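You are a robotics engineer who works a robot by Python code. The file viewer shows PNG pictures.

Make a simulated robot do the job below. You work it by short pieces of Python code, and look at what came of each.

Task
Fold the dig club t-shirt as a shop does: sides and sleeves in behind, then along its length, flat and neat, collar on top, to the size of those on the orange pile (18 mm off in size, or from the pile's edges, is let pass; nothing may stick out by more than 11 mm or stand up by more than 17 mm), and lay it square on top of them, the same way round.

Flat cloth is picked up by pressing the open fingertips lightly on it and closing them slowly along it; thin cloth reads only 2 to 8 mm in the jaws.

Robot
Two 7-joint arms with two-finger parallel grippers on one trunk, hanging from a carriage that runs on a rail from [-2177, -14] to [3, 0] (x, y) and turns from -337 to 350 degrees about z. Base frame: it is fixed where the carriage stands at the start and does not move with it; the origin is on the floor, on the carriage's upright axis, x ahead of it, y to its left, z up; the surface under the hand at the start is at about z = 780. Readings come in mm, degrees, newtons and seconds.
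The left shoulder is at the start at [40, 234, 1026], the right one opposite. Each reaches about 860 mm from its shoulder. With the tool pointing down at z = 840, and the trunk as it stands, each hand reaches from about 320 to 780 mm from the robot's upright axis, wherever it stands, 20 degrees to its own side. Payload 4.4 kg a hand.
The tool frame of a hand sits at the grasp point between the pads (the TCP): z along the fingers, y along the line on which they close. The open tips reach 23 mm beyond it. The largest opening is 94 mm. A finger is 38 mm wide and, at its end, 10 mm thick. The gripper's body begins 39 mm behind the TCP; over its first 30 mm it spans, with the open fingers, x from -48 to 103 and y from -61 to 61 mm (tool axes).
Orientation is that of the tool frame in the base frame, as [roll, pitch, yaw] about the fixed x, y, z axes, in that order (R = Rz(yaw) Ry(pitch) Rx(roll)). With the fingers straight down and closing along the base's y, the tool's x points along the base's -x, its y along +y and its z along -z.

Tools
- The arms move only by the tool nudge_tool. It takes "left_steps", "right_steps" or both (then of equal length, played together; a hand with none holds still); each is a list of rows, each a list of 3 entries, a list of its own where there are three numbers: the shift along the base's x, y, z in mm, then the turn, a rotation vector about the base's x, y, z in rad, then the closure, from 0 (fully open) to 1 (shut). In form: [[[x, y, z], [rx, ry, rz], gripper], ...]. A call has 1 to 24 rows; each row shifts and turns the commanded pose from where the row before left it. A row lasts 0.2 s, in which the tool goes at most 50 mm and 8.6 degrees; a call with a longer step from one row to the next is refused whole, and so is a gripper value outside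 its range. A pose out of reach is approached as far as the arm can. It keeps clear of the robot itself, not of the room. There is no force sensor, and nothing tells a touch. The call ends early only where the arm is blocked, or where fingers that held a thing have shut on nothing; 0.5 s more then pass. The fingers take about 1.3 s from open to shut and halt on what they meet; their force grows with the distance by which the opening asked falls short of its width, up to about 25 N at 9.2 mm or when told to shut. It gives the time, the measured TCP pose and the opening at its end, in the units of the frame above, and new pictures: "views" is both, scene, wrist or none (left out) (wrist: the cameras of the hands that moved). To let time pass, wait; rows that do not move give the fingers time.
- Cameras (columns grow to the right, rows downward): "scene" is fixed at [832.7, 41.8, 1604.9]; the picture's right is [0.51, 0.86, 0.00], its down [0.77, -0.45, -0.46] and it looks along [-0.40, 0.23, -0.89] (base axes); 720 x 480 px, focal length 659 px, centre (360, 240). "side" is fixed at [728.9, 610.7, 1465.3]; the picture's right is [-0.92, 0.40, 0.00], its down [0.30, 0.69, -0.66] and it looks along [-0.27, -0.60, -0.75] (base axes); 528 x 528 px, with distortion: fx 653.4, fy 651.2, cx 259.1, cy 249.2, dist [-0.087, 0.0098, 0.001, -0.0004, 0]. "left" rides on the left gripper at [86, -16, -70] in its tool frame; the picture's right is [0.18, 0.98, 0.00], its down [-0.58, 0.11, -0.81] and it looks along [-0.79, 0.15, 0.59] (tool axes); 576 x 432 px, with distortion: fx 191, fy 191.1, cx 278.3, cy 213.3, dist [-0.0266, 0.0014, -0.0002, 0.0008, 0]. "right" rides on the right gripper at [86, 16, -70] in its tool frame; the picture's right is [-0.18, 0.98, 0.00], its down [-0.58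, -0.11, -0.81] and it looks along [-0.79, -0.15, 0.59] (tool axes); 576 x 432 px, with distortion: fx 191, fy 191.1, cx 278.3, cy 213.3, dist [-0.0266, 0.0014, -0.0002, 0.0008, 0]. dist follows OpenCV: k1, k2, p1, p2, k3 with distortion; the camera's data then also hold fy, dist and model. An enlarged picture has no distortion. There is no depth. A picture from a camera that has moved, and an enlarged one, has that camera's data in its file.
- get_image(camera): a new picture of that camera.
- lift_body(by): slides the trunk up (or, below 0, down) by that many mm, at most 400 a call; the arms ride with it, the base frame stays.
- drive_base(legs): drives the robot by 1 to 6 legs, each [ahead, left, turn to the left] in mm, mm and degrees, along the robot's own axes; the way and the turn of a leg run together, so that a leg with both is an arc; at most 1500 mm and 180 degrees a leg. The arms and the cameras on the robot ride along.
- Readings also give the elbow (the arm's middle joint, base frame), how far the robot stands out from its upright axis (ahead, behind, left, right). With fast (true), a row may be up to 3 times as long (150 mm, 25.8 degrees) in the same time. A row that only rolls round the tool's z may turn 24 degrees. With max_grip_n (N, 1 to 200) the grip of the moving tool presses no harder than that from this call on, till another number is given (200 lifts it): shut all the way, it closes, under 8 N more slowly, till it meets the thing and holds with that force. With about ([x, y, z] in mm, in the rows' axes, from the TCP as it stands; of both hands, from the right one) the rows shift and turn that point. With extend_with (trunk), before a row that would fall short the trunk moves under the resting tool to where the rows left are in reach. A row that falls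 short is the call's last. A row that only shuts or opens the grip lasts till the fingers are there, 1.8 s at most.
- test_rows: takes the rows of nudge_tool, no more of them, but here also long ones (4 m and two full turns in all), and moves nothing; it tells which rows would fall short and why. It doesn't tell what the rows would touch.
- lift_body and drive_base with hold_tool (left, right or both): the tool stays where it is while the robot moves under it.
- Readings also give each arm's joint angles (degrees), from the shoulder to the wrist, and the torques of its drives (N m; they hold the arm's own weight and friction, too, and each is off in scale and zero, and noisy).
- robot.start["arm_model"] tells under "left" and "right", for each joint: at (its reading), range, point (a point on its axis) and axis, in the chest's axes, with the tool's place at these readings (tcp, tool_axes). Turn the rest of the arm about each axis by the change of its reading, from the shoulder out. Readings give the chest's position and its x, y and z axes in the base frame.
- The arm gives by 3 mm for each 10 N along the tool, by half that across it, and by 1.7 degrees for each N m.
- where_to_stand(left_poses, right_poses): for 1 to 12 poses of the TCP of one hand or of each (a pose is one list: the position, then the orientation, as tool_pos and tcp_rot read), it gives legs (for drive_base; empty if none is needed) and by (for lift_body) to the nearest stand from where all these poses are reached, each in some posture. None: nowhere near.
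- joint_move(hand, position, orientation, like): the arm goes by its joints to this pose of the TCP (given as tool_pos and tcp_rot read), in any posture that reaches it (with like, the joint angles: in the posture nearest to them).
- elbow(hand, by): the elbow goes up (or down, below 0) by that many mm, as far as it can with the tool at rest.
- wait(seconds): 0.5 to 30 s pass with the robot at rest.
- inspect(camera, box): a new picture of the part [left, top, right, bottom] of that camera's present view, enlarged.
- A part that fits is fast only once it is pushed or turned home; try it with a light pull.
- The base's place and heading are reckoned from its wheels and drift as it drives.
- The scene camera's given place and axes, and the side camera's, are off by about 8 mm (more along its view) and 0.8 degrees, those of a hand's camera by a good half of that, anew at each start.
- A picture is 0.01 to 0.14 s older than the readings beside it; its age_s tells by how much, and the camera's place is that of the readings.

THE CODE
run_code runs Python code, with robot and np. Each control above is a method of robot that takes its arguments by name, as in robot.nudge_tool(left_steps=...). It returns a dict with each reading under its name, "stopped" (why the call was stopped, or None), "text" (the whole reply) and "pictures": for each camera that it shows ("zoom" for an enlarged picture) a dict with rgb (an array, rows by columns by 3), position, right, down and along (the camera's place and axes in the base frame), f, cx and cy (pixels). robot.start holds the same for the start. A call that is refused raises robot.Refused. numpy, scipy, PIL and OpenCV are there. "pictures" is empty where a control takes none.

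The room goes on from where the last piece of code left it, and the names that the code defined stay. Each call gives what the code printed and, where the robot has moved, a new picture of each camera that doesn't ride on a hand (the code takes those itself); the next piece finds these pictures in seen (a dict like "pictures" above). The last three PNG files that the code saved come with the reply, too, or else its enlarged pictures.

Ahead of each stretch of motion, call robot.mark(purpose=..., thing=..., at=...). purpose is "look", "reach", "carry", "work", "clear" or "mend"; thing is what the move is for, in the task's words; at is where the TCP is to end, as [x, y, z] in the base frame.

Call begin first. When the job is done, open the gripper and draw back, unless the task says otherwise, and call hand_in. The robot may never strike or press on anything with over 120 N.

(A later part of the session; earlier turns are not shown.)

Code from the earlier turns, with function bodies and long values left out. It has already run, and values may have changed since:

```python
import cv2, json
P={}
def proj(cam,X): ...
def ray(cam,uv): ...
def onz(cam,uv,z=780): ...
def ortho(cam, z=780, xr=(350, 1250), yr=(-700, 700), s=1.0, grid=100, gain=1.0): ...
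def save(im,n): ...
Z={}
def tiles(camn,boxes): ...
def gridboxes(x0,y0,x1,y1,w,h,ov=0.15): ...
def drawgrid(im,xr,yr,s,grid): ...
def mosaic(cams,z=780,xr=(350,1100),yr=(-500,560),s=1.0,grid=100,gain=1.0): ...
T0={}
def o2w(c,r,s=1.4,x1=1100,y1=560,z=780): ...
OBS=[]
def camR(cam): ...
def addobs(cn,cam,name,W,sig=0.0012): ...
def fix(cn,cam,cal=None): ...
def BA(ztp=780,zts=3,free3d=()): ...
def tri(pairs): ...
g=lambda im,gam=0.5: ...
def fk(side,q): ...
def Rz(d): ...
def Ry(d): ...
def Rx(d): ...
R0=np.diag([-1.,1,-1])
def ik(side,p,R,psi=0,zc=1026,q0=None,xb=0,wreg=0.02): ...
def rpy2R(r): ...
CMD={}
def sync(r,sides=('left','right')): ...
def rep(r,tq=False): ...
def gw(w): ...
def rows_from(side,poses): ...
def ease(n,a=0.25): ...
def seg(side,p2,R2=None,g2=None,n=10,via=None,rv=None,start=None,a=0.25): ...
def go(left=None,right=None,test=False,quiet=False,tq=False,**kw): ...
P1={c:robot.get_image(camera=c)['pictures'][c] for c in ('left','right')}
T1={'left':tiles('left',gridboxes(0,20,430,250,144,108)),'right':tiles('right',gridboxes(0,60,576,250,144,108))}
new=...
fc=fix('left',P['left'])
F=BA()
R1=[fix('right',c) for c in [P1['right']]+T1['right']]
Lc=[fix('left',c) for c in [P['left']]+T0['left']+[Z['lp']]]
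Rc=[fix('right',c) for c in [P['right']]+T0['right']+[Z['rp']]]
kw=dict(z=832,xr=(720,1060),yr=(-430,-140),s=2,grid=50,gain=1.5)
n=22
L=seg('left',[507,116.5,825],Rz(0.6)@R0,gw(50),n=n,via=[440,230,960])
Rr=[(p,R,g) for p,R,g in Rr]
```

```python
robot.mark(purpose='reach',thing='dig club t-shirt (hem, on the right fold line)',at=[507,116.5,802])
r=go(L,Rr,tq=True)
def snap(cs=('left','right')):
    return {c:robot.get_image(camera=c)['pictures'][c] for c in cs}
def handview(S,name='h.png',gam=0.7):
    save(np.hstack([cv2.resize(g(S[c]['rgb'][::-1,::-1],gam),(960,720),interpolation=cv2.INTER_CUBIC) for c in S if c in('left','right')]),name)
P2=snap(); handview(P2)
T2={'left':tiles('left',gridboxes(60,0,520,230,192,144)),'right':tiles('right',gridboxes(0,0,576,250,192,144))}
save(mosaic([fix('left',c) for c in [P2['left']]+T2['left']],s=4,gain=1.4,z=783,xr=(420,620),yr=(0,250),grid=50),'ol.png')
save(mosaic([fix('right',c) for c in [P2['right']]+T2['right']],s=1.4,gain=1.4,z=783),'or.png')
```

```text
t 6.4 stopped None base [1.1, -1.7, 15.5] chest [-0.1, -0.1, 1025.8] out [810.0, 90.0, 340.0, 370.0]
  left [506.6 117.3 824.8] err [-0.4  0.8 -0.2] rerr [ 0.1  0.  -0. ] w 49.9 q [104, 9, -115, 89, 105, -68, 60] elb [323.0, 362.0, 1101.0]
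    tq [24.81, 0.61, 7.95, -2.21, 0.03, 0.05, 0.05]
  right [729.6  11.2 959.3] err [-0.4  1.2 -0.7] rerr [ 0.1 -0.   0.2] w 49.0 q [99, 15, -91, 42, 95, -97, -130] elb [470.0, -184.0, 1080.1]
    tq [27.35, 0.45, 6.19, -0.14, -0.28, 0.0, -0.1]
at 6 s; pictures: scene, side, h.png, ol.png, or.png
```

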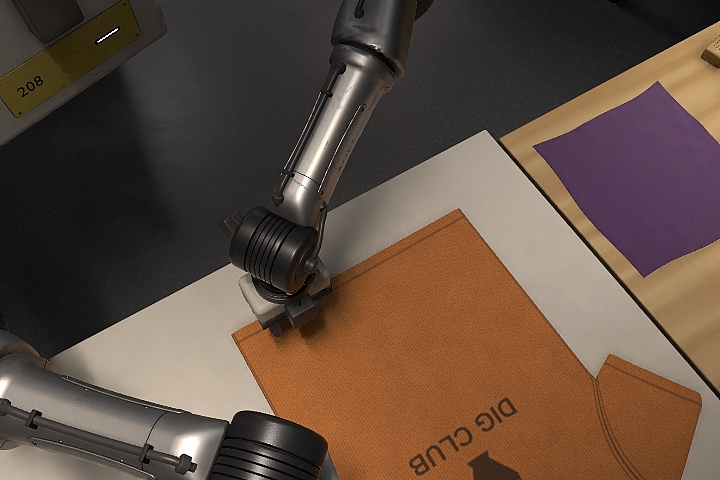

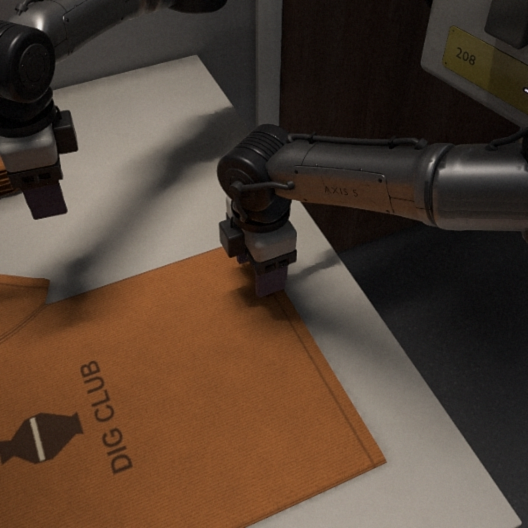

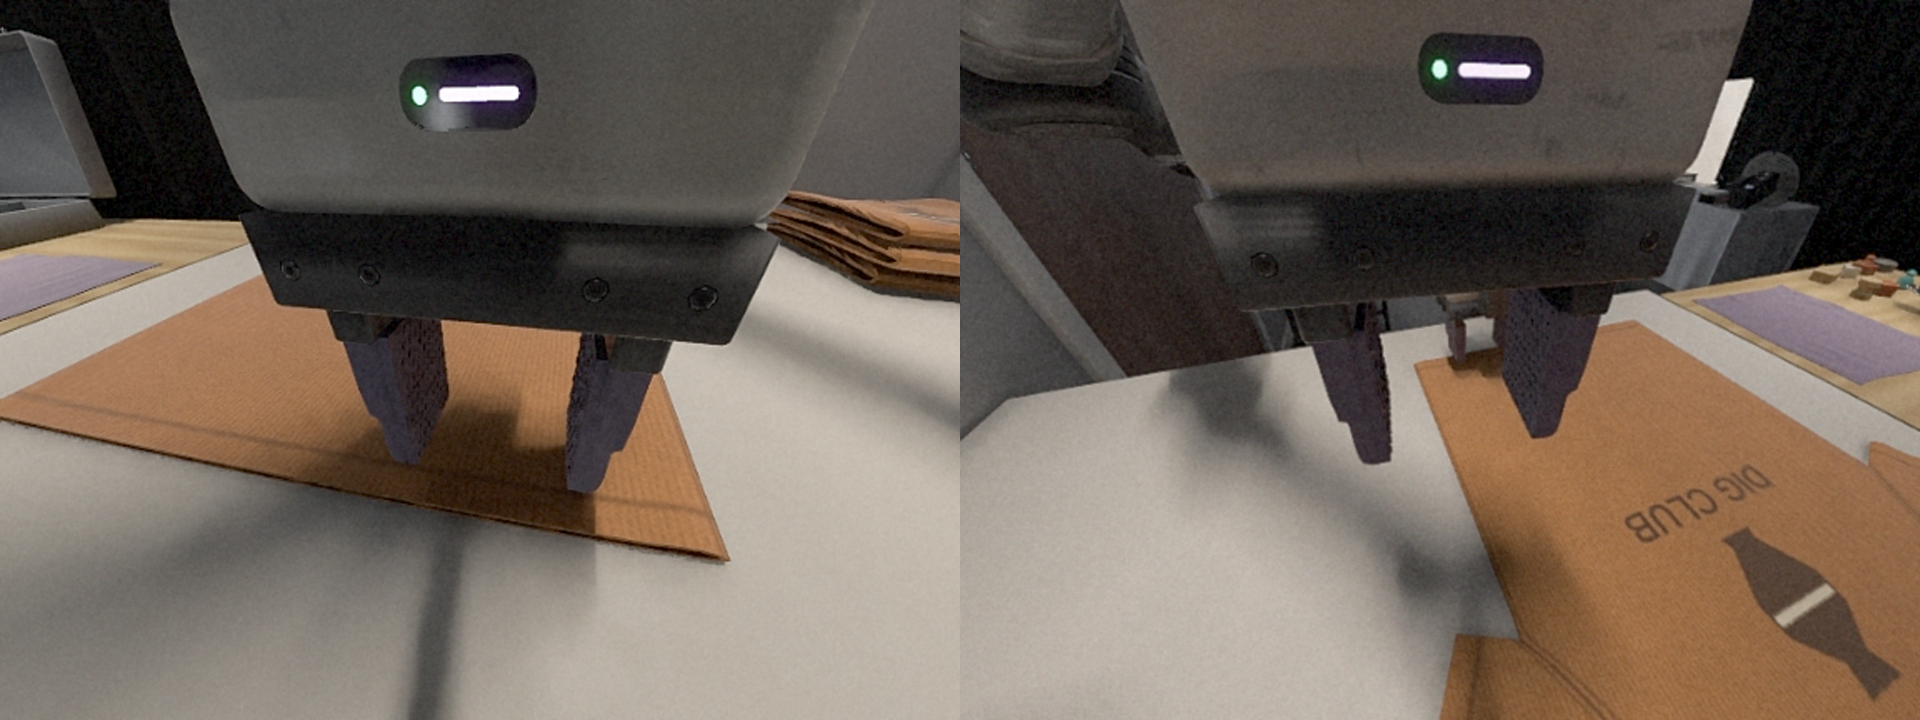

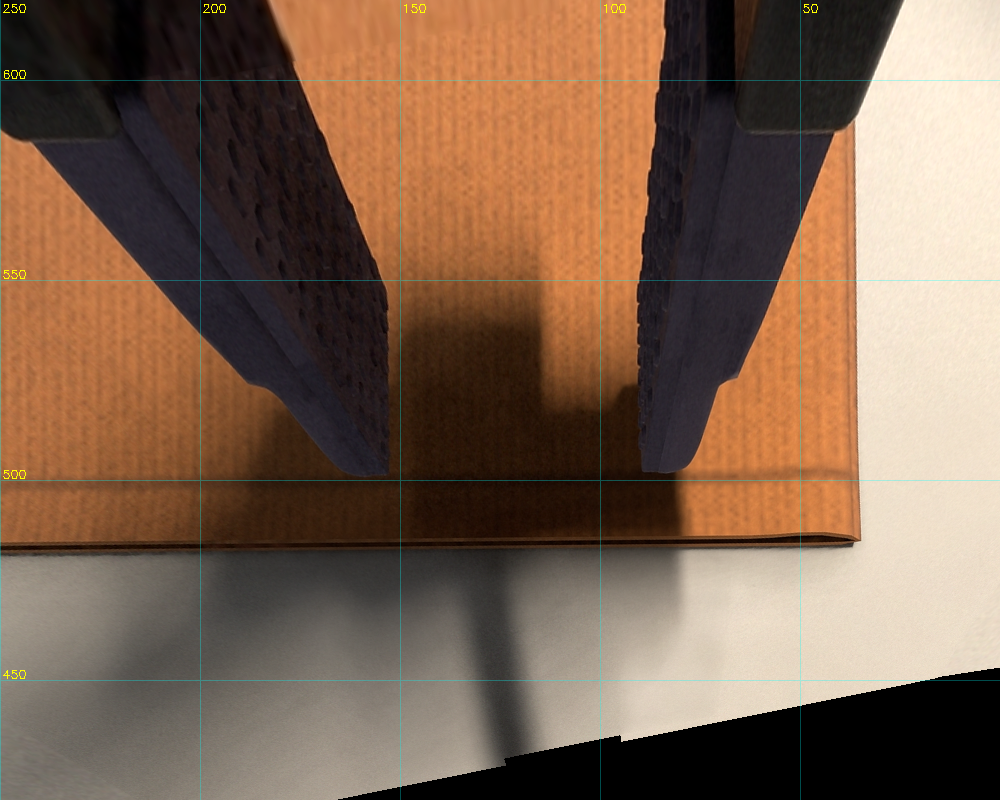

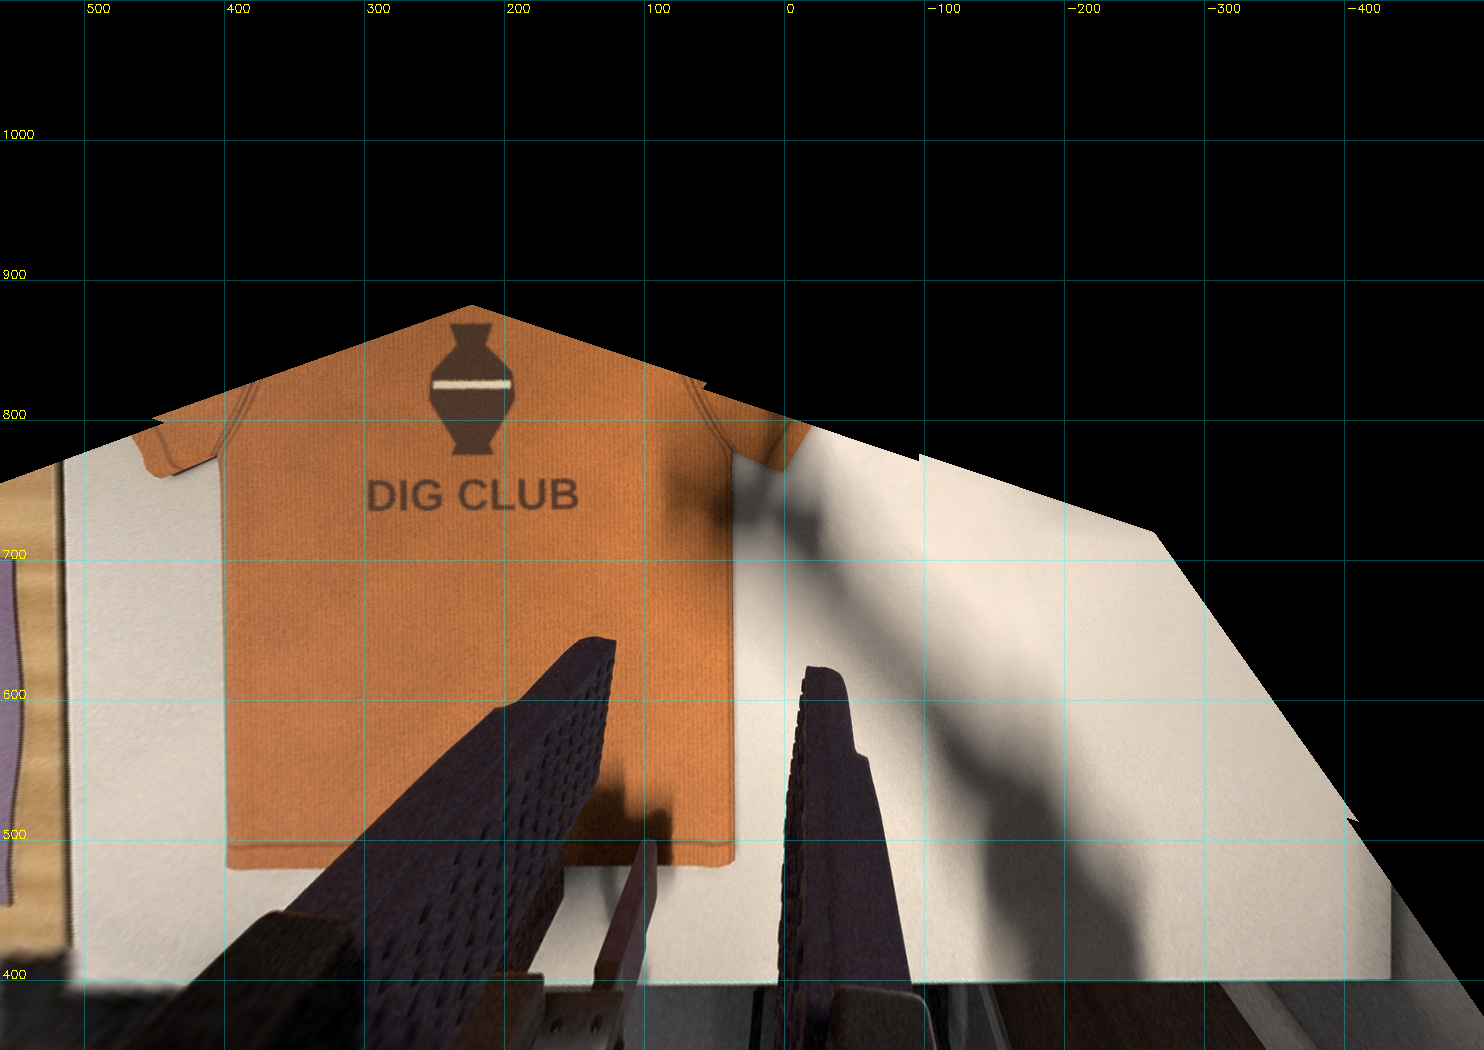

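```python
r=go(seg('left',[507,116.2,806],n=4),tq=True)
r=go(seg('left',[507,116.2,802],n=2),tq=True)
S=snap(['left']); 
z=robot.inspect(camera='left',box=[170,90,410,270])['pictures']['zoom']; save(cv2.resize(g(z['rgb'][::-1,::-1],.7),None,fx=1.7,fy=1.7),'z.png')
```

```text
t 7.6 stopped None base [1.1, -1.7, 15.5] chest [-0.1, 0.0, 1025.8] out [810.0, 90.0, 340.0, 370.0]
  left [506.2 116.6 805.8] err [-0.8  0.4 -0.2] rerr [ 0.1  0.1 -0. ] w 49.9 q [102, 9, -116, 89, 103, -67, 60] elb [326.0, 361.0, 1090.0]
    tq [24.54, 0.58, 8.16, -1.84, 0.13, -0.09, -0.01]
  right [729.4  11.7 959.6] err [-0.6  1.7 -0.4] rerr [ 0.1 -0.   0.2] w 49.0 q [99, 15, -91, 42, 95, -97, -130] elb [470.0, -184.0, 1080.1]
    tq [27.3, 0.77, 5.85, -0.32, -0.21, 0.09, -0.2]
t 8.3 stopped None base [1.1, -1.7, 15.5] chest [-0.0, 0.1, 1025.9] out [810.0, 90.0, 340.0, 370.0]
  left [506.5 116.7 804.9] err [-0.5  0.5  2.9] rerr [ 0.1  0.  -0. ] w 49.9 q [102, 9, -116, 89, 103, -67, 60] elb [326.0, 361.0, 1089.0]
    tq [20.92, 0.2, 6.2, -2.78, -0.07, 0.03, 0.0]
  right [729.5  11.8 959.6] err [-0.5  1.8 -0.4] rerr [ 0.1 -0.   0.2] w 49.0 q [99, 15, -91, 42, 95, -97, -130] elb [470.0, -184.0, 1080.1]
    tq [26.78, 1.06, 5.85, -0.31, -0.2, 0.11, -0.12]
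at 8 s; pictures: scene, side, z.png
```

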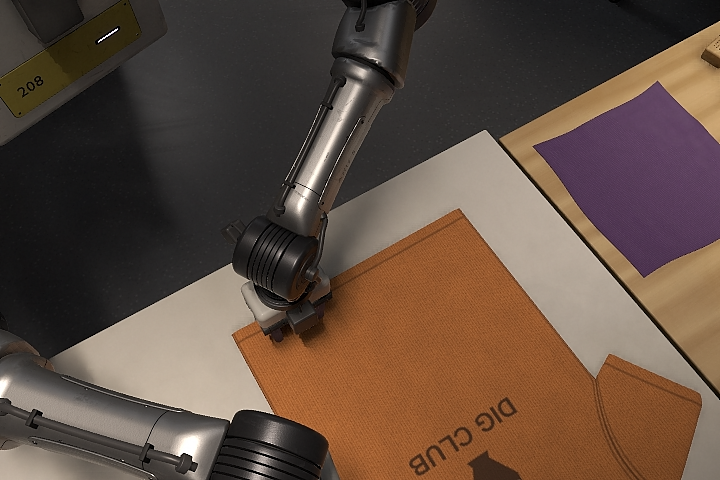

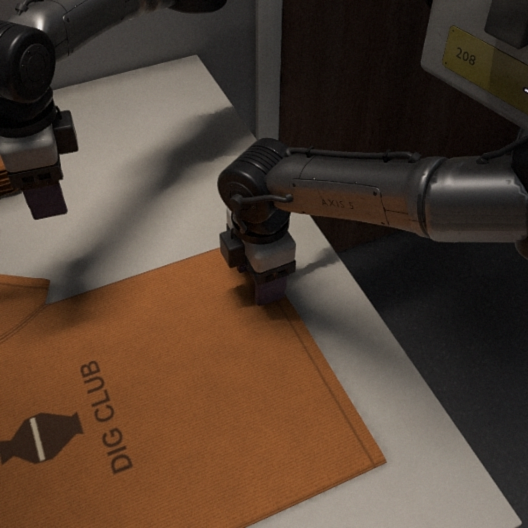

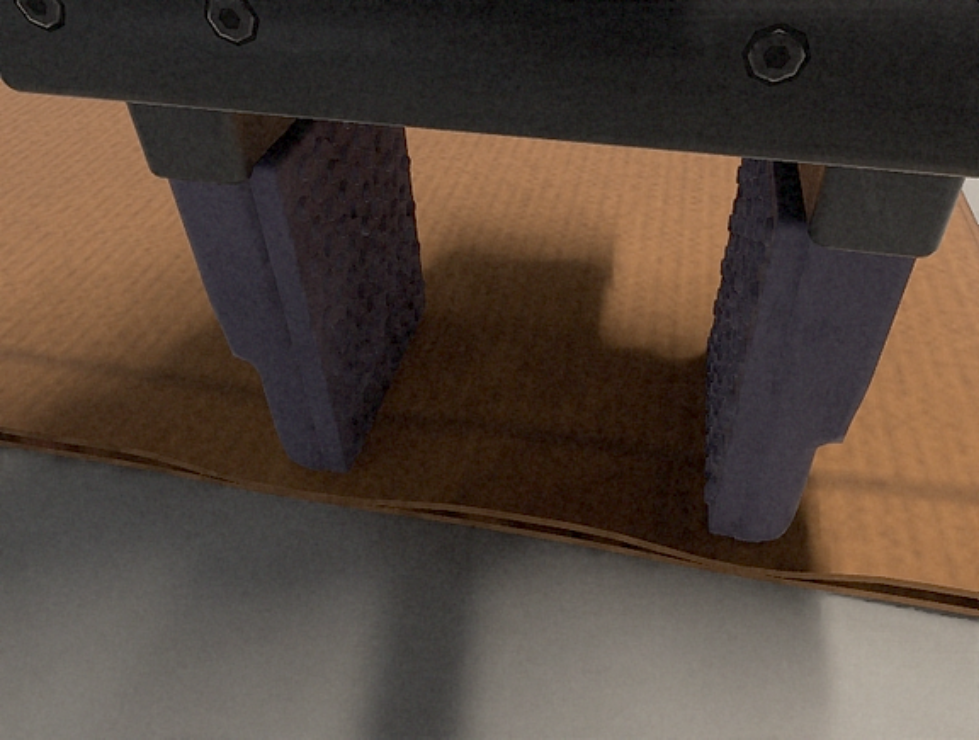

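```python
def hold(side,ws,dp=None):
    p,R=CMD[side]; n=len(ws)
    return [(p+(0 if dp is None else np.array(dp,float)*(i+1)/n),R,gw(w)) for i,w in enumerate(ws)]
def zoomhand(c,box=[170,90,410,270]):
    z=robot.inspect(camera=c,box=box)['pictures']['zoom']; return cv2.resize(g(z['rgb'][::-1,::-1],.7),(960,720),interpolation=cv2.INTER_CUBIC)
robot.mark(purpose='reach',thing='dig club t-shirt (pinch the hem)',at=[507,116.2,803])
r=go(hold('left',[45,40,35,30,25,20,14,0],dp=[0,0,0.6]),tq=True)
save(zoomhand('left'),'z.png')
```

```text
t 16.5 stopped None base [1.1, -1.7, 15.5] chest [0.3, 0.0, 1025.8] out [810.0, 90.0, 340.0, 370.0]
  left [507.3 116.9 805.2] err [0.3 0.7 2.6] rerr [0.1 0.  0.1] w 7.0 q [102, 9, -116, 88, 103, -67, 60] elb [326.0, 361.0, 1088.0]
    tq [22.28, 0.25, 6.16, -2.06, -0.02, -0.06, -0.04]
  right [729.9  10.9 960. ] err [-0.1  0.9  0. ] rerr [ 0.1 -0.   0.2] w 49.0 q [99, 15, -91, 42, 95, -97, -130] elb [470.0, -184.0, 1081.0]
    tq [27.57, 1.02, 5.59, -0.4, -0.22, 0.11, -0.19]
at 17 s; pictures: scene, side, z.png
```

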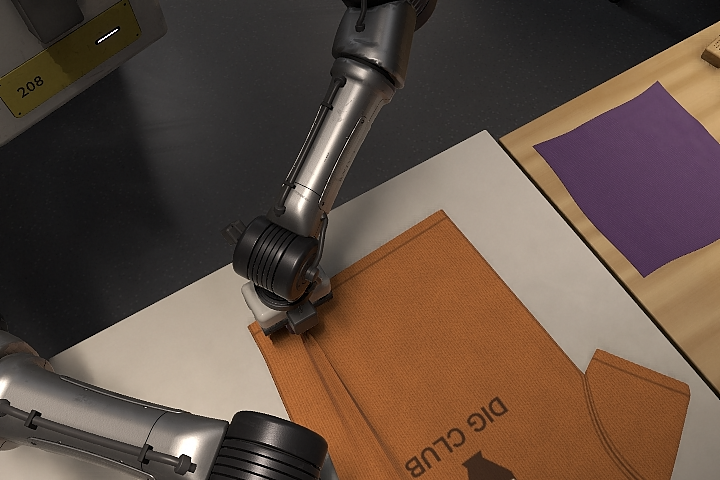

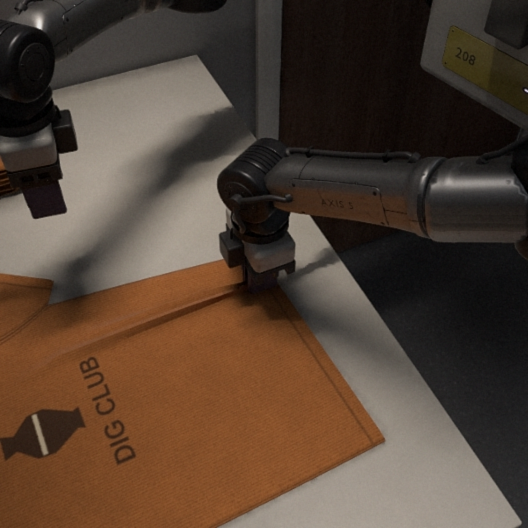

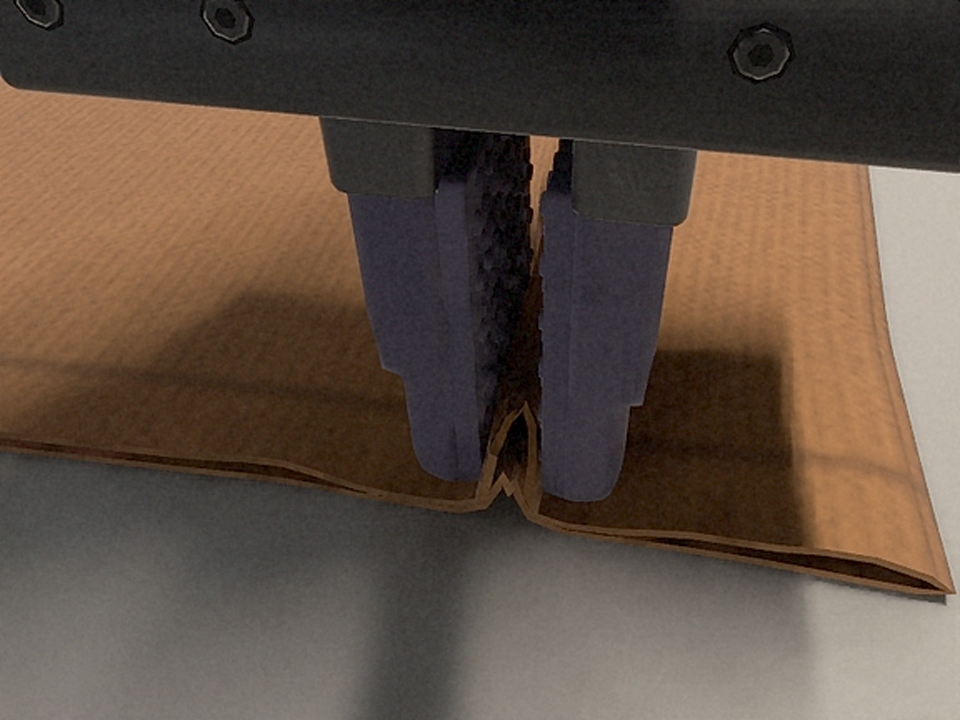

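```python
z=robot.inspect(camera='left',box=[240,130,320,190])['pictures']['zoom']; save(cv2.resize(g(z['rgb'][::-1,::-1],.5),(1152,864),interpolation=cv2.INTER_CUBIC),'z.png')
def fixedtop(name='top.png',z=783,s=1.2,xr=(350,1000),yr=(-300,560),hi=True):
    out=[]
    for c,bx,gn in (('scene',gridboxes(0,80,720,480,360,240),1.15),('side',gridboxes(0,0,528,528,280,280),1.45)):
        cams=tiles(c,bx) if hi else [robot.get_image(camera=c)['pictures'][c]]
        out.append(mosaic([fix(c,k) for k in cams],z=z,s=s,xr=xr,yr=yr,gain=gn,grid=50))
    save(np.hstack(out),name)
fixedtop(s=1.1)
```

```text
at 17 s; pictures: z.png, top.png
```

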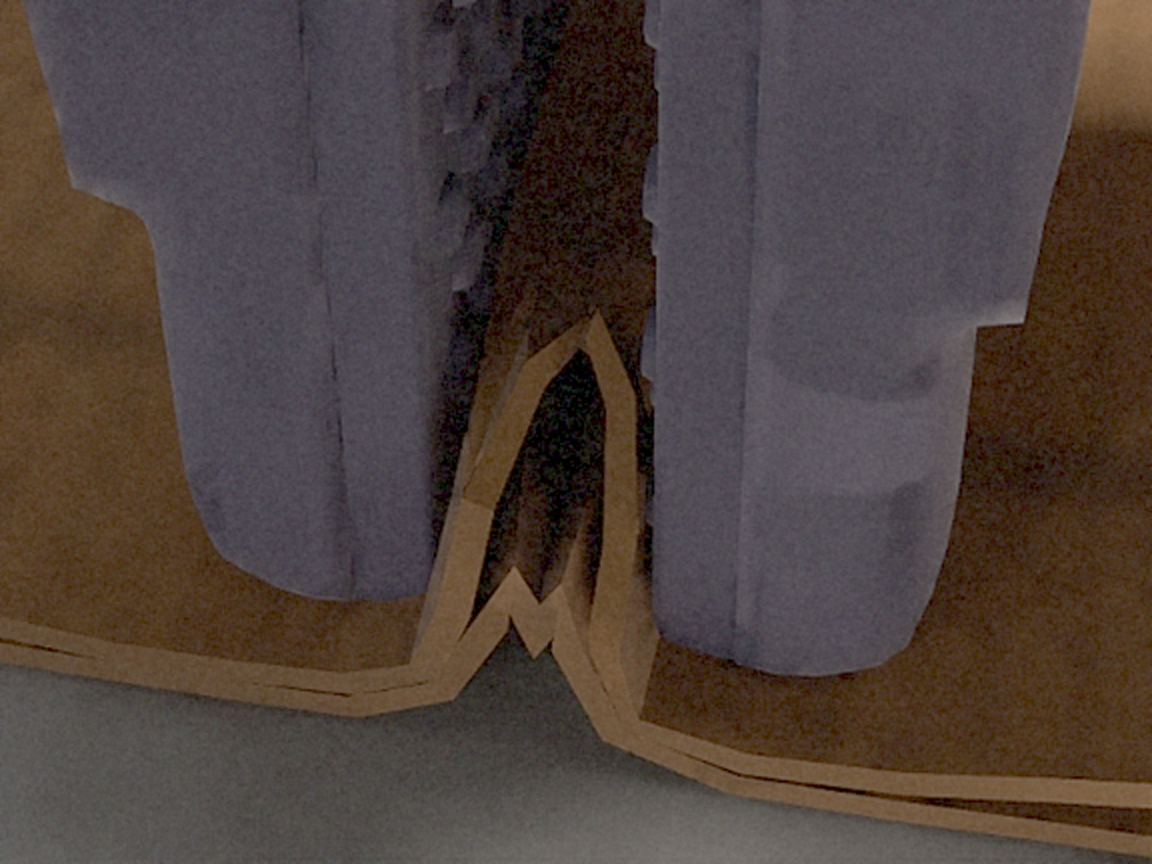

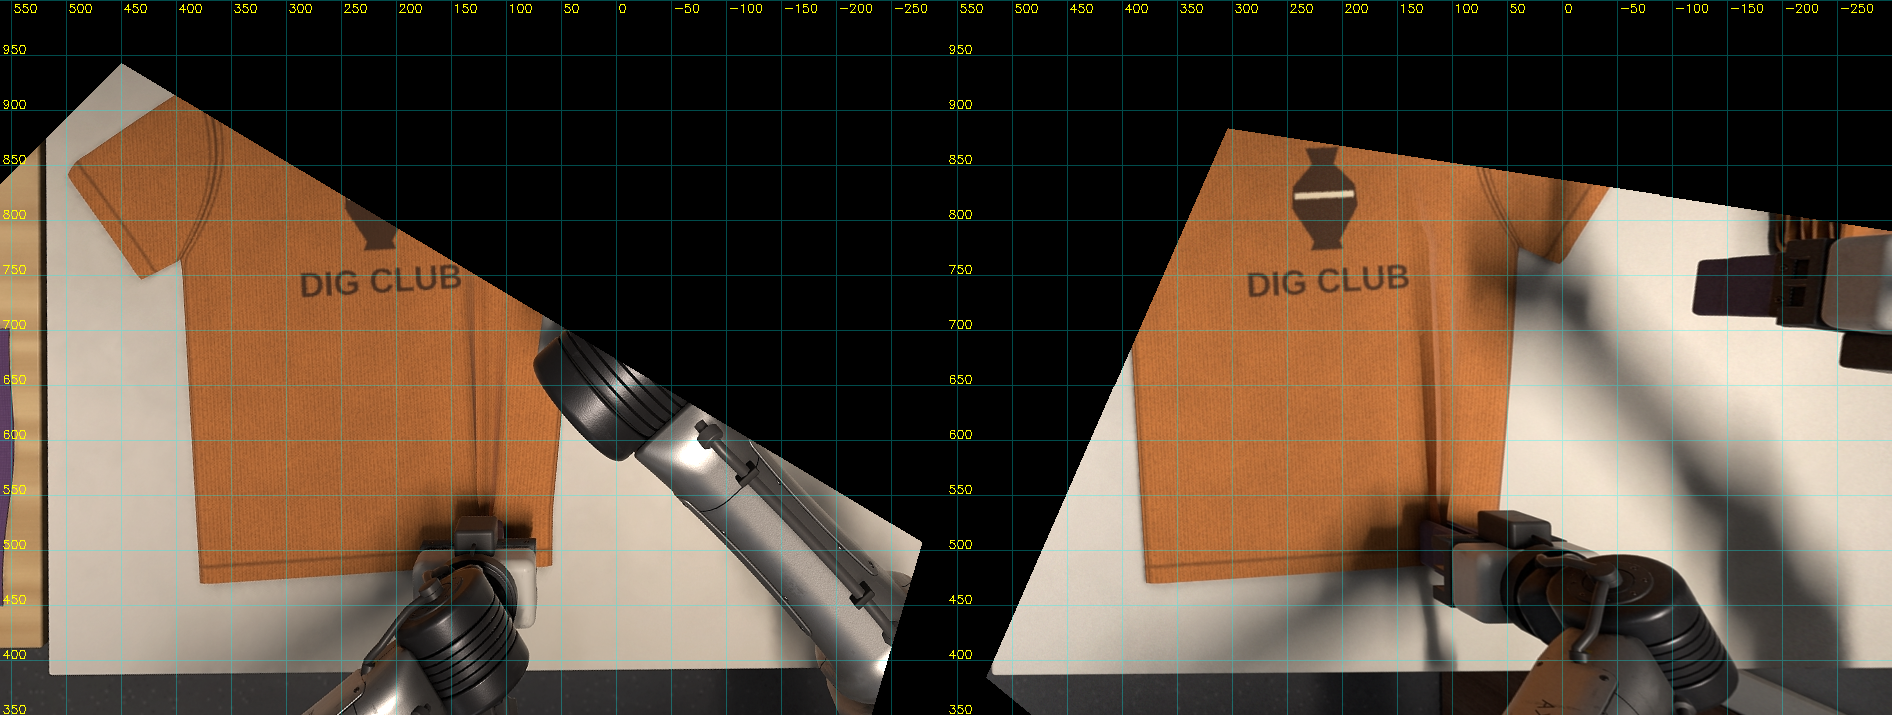

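```python
robot.mark(purpose='carry',thing='dig club t-shirt (draw the shoulder into reach)',at=[320,125,818])
L=seg('left',[320,125,818],Rz(-7)@R0,n=14,via=[470,118,820])
r=go(L,tq=True)
S=snap(); handview(S)
fixedtop(s=1.1,xr=(280,930))
```

```text
t 19.8 stopped None base [1.1, -1.7, 15.5] chest [-0.1, 0.0, 1026.2] out [810.0, 90.0, 400.0, 370.0]
  left [320.  125.3 818.6] err [0.  0.3 0.6] rerr [0.1 0.2 0.3] w 6.9 q [110, 17, -119, 128, 93, -61, 84] elb [291.0, 409.0, 1140.0]
    tq [18.74, -0.17, 7.11, -0.69, 0.15, -0.04, -0.01]
  right [729.6  10.9 959.7] err [-0.4  0.9 -0.3] rerr [ 0.1 -0.   0.2] w 49.0 q [99, 15, -91, 42, 95, -97, -130] elb [470.0, -184.0, 1081.0]
    tq [27.83, 0.49, 6.31, -0.53, -0.22, 0.12, -0.21]
at 21 s; pictures: scene, side, h.png, top.png
```

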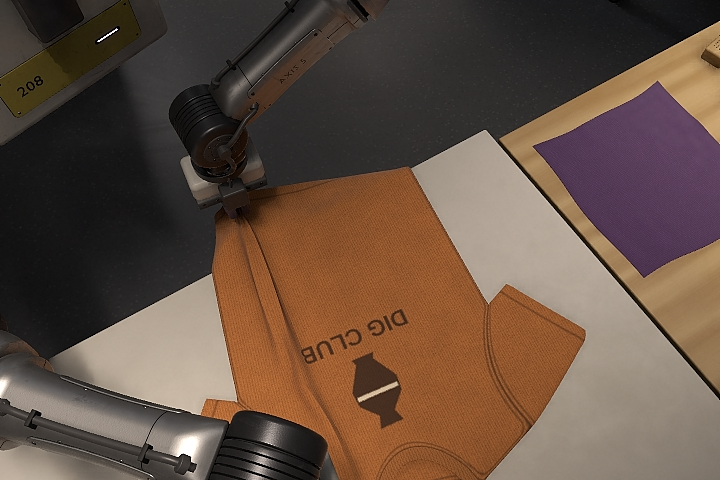

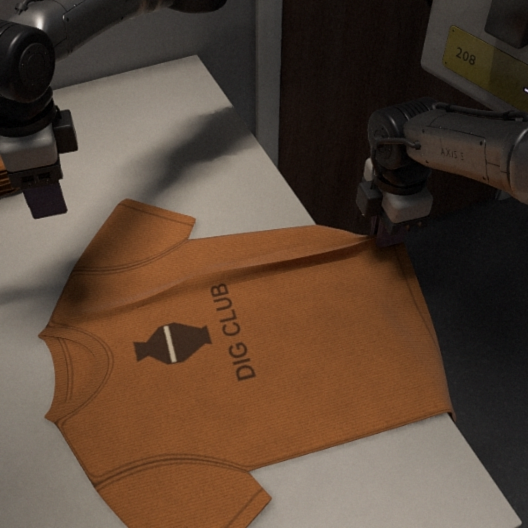

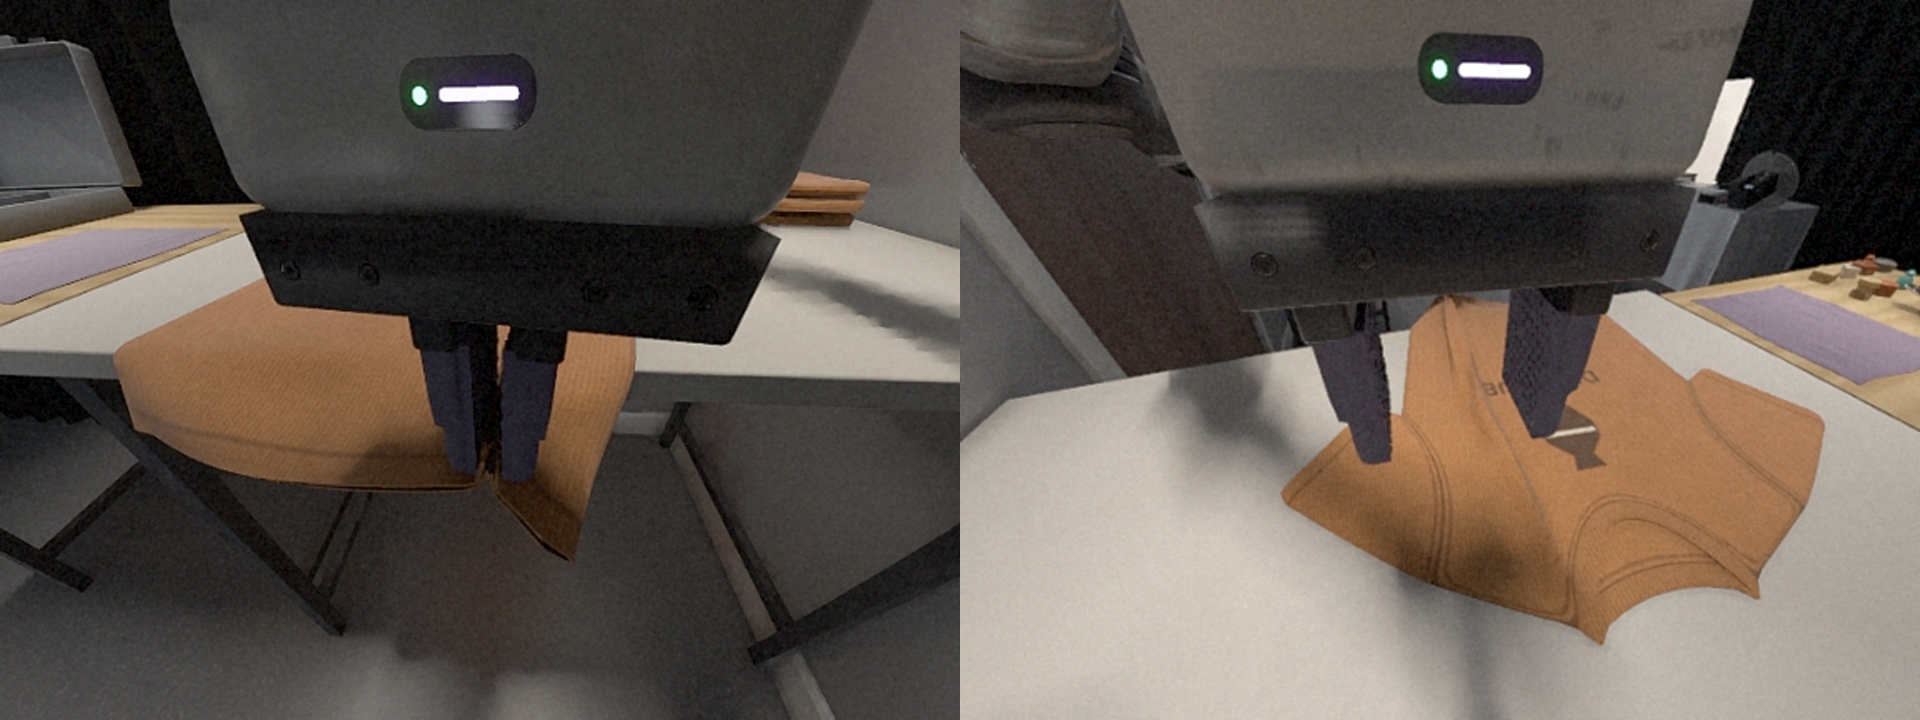

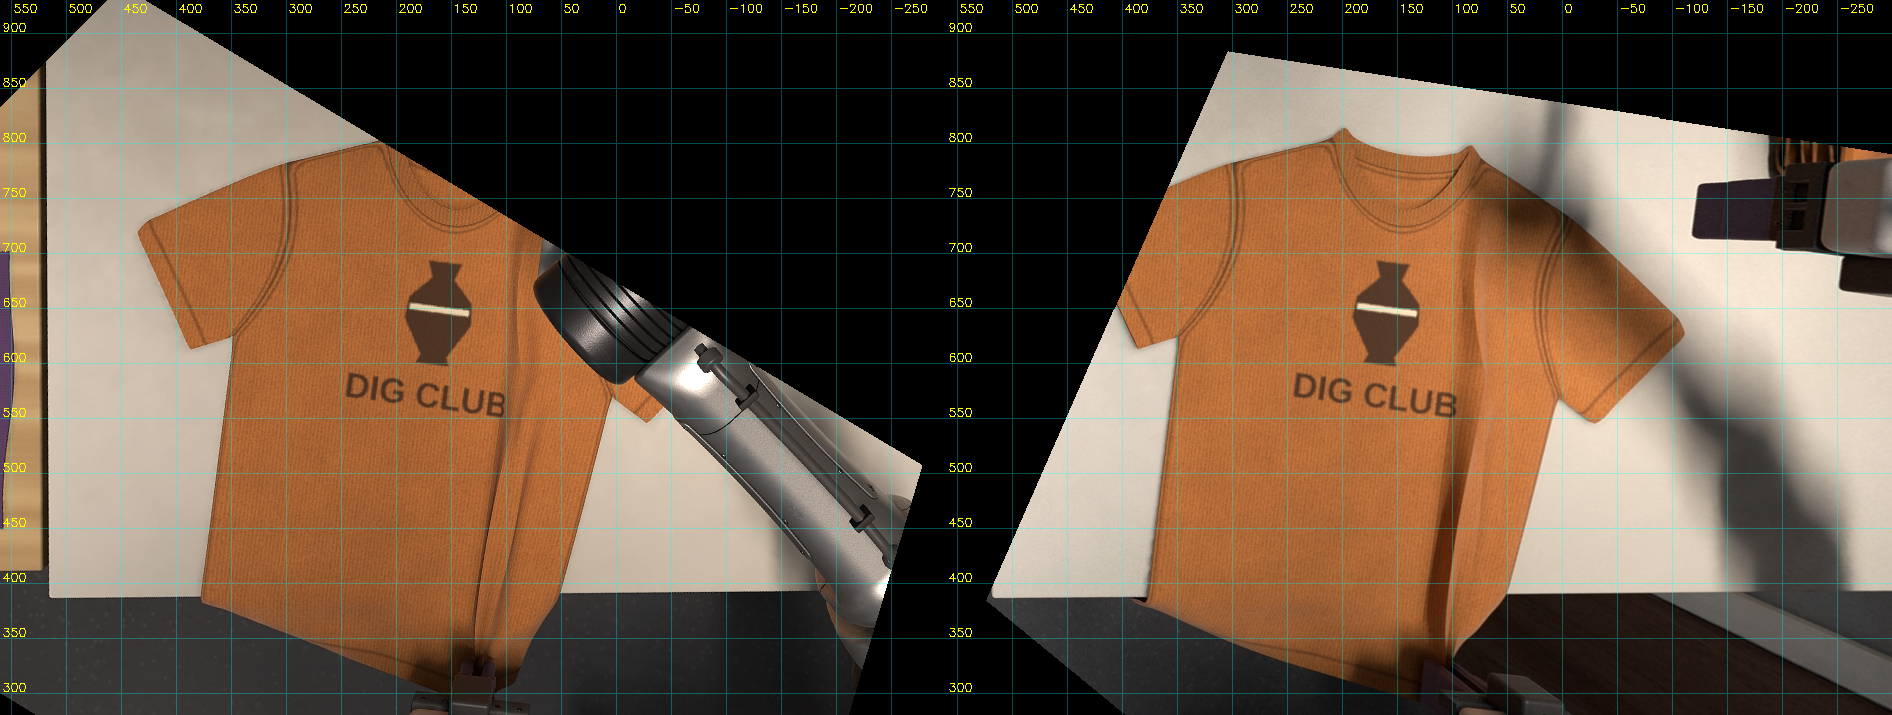

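```python
kw=dict(z=783,xr=(620,840),yr=(-60,240),s=3,grid=50,gain=1.7)
A=mosaic([fix('right',c) for c in tiles('right',gridboxes(100,0,460,200,144,108))],**kw)
B=mosaic([fix('side',c) for c in tiles('side',gridboxes(0,200,220,460,130,130))],**kw)
O=mosaic(R1,z=783,xr=(800,1020),yr=(20,320),s=3,grid=50,gain=1.5)
def mk(im,p,xr,yr,s,col=(0,255,0)): cv2.drawMarker(im,(int(round((yr[1]-p[1])*s)),int(round((xr[1]-p[0])*s))),col,cv2.MARKER_CROSS,14,1)
for im in (A,B): mk(im,(735,50),kw['xr'],kw['yr'],3)
mk(O,(931,120.5),(800,1020),(20,320),3)
save(np.hstack([A,B]),'a.png'); save(O,'b.png')
```

```text
at 21 s; pictures: a.png, b.png
```

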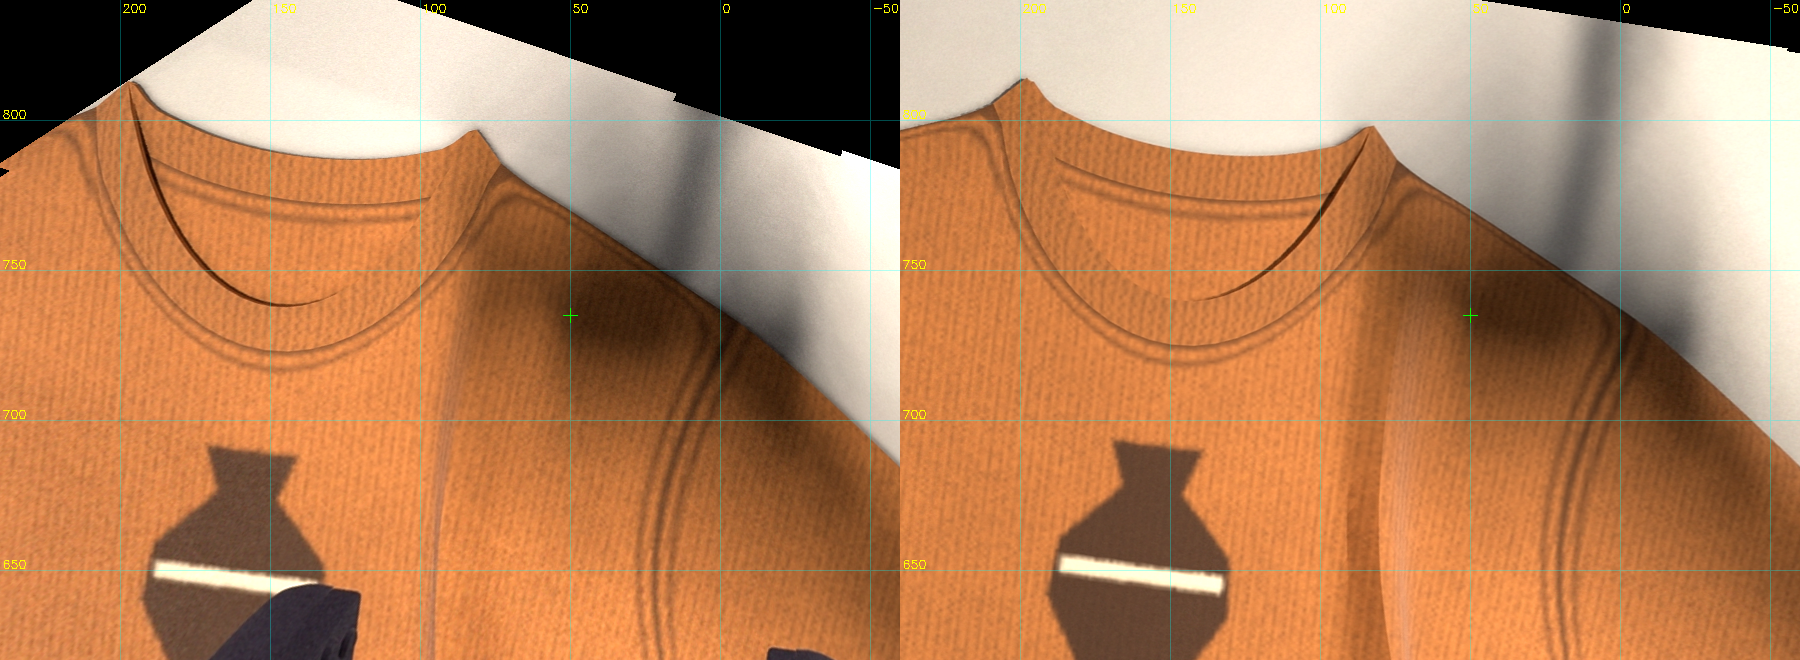

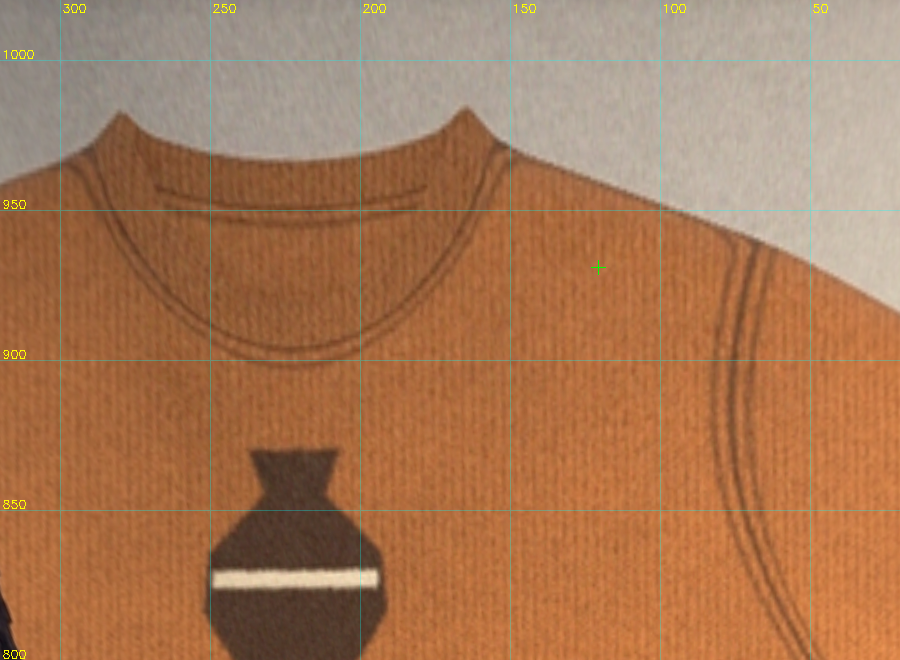

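```python
robot.mark(purpose='reach',thing='dig club t-shirt (shoulder, on the right fold line)',at=[736,49,803])
A=seg('right',[736,48.5,812],Rz(169.6)@R0,n=7,via=[736,48,880])
B=seg('right',[736,48.5,802.5],n=3,start=A[-1])
r=go(right=A+B,tq=True)
save(zoomhand('right'),'z.png')
```

```text
t 23.0 stopped None base [1.1, -1.7, 15.5] chest [0.3, 0.0, 1027.2] out [820.0, 90.0, 400.0, 320.0]
  left [320.1 125.4 818.6] err [0.1 0.4 0.6] rerr [0.1 0.3 0.3] w 6.9 q [110, 17, -119, 128, 92, -61, 84] elb [292.0, 409.0, 1140.0]
    tq [18.58, 0.73, 7.17, -1.18, 0.07, 0.01, 0.01]
  right [736.   50.2 805.1] err [0.  1.7 2.6] rerr [ 0.   0.1 -0. ] w 49.0 q [86, 7, -94, 30, 92, -84, -131] elb [464.0, -129.0, 998.0]
    tq [23.31, 0.13, 3.79, -0.59, -0.31, 0.3, -0.2]
at 23 s; pictures: scene, side, z.png
```

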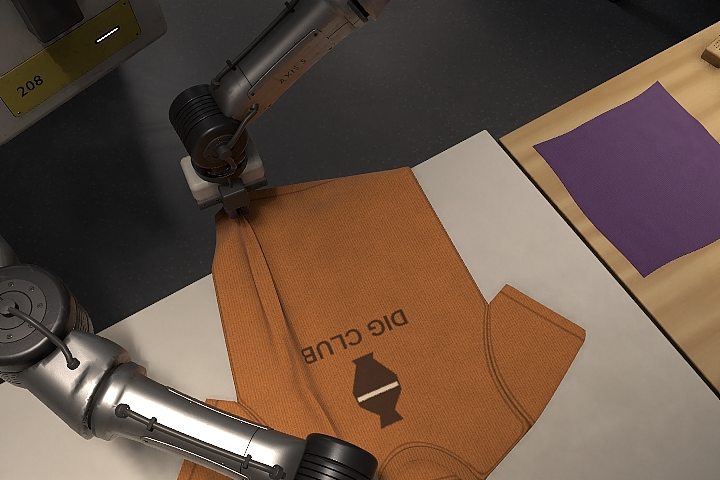

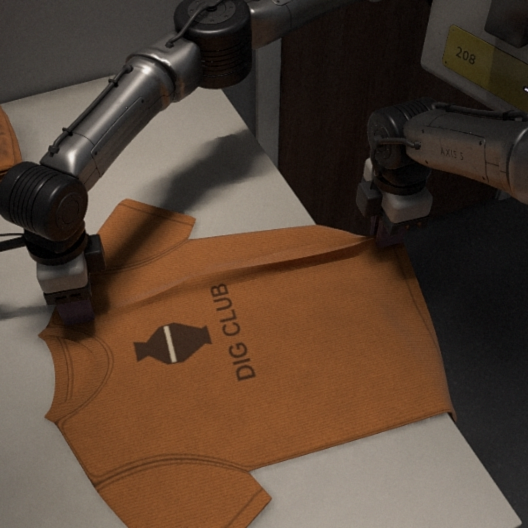

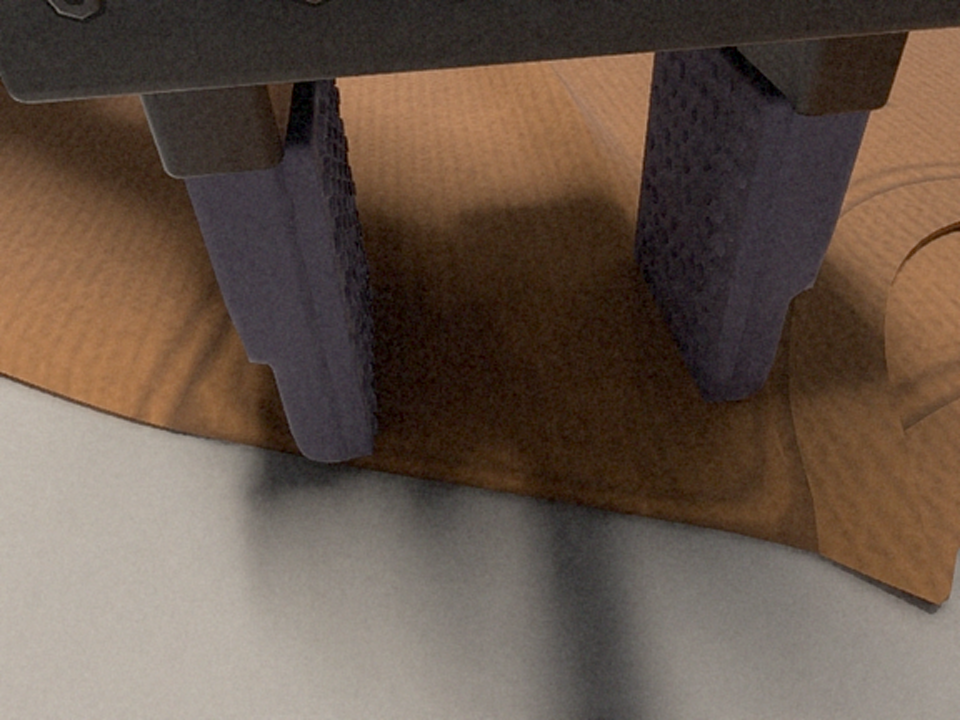

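```python
def pinch(side,d,ws=(46,42,38,34,30,26,22,18,14,0),w0=50,wend=7,frac=1.0,dz=0.3):
    p,R=CMD[side]; d=np.array(d,float); out=[]
    for i,w in enumerate(ws):
        out.append((p+d*frac*(w0-max(w,wend))/2+np.array([0,0,dz*(i+1)/len(ws)]),R,gw(w)))
    out+= [out[-1]]*2
    return out
robot.mark(purpose='reach',thing='dig club t-shirt (pinch the shoulder)',at=[739,66,803])
r=go(right=pinch('right',[0.18,0.984,0],frac=0.8),tq=True)
save(np.hstack([zoomhand('right'),zoomhand('right',[240,130,320,190])]),'z.png')
```

```text
t 25.5 stopped None base [1.1, -1.7, 15.5] chest [0.5, -0.2, 1027.1] out [830.0, 90.0, 400.0, 290.0]
  left [320.4 125.  818.6] err [0.4 0.  0.6] rerr [0.1 0.3 0.3] w 6.9 q [110, 17, -119, 128, 92, -61, 84] elb [292.0, 409.0, 1140.0]
    tq [19.41, 0.42, 6.64, -0.8, 0.07, 0.0, 0.0]
  right [739.6  65.7 805.2] err [0.5 0.3 2.4] rerr [-0.   0.  -0.2] w 5.8 q [86, 0, -93, 18, 92, -85, -136] elb [451.0, -87.0, 996.0]
    tq [23.93, -0.14, 2.61, 0.37, -0.1, 0.24, -0.18]
at 26 s; pictures: scene, side, z.png
```

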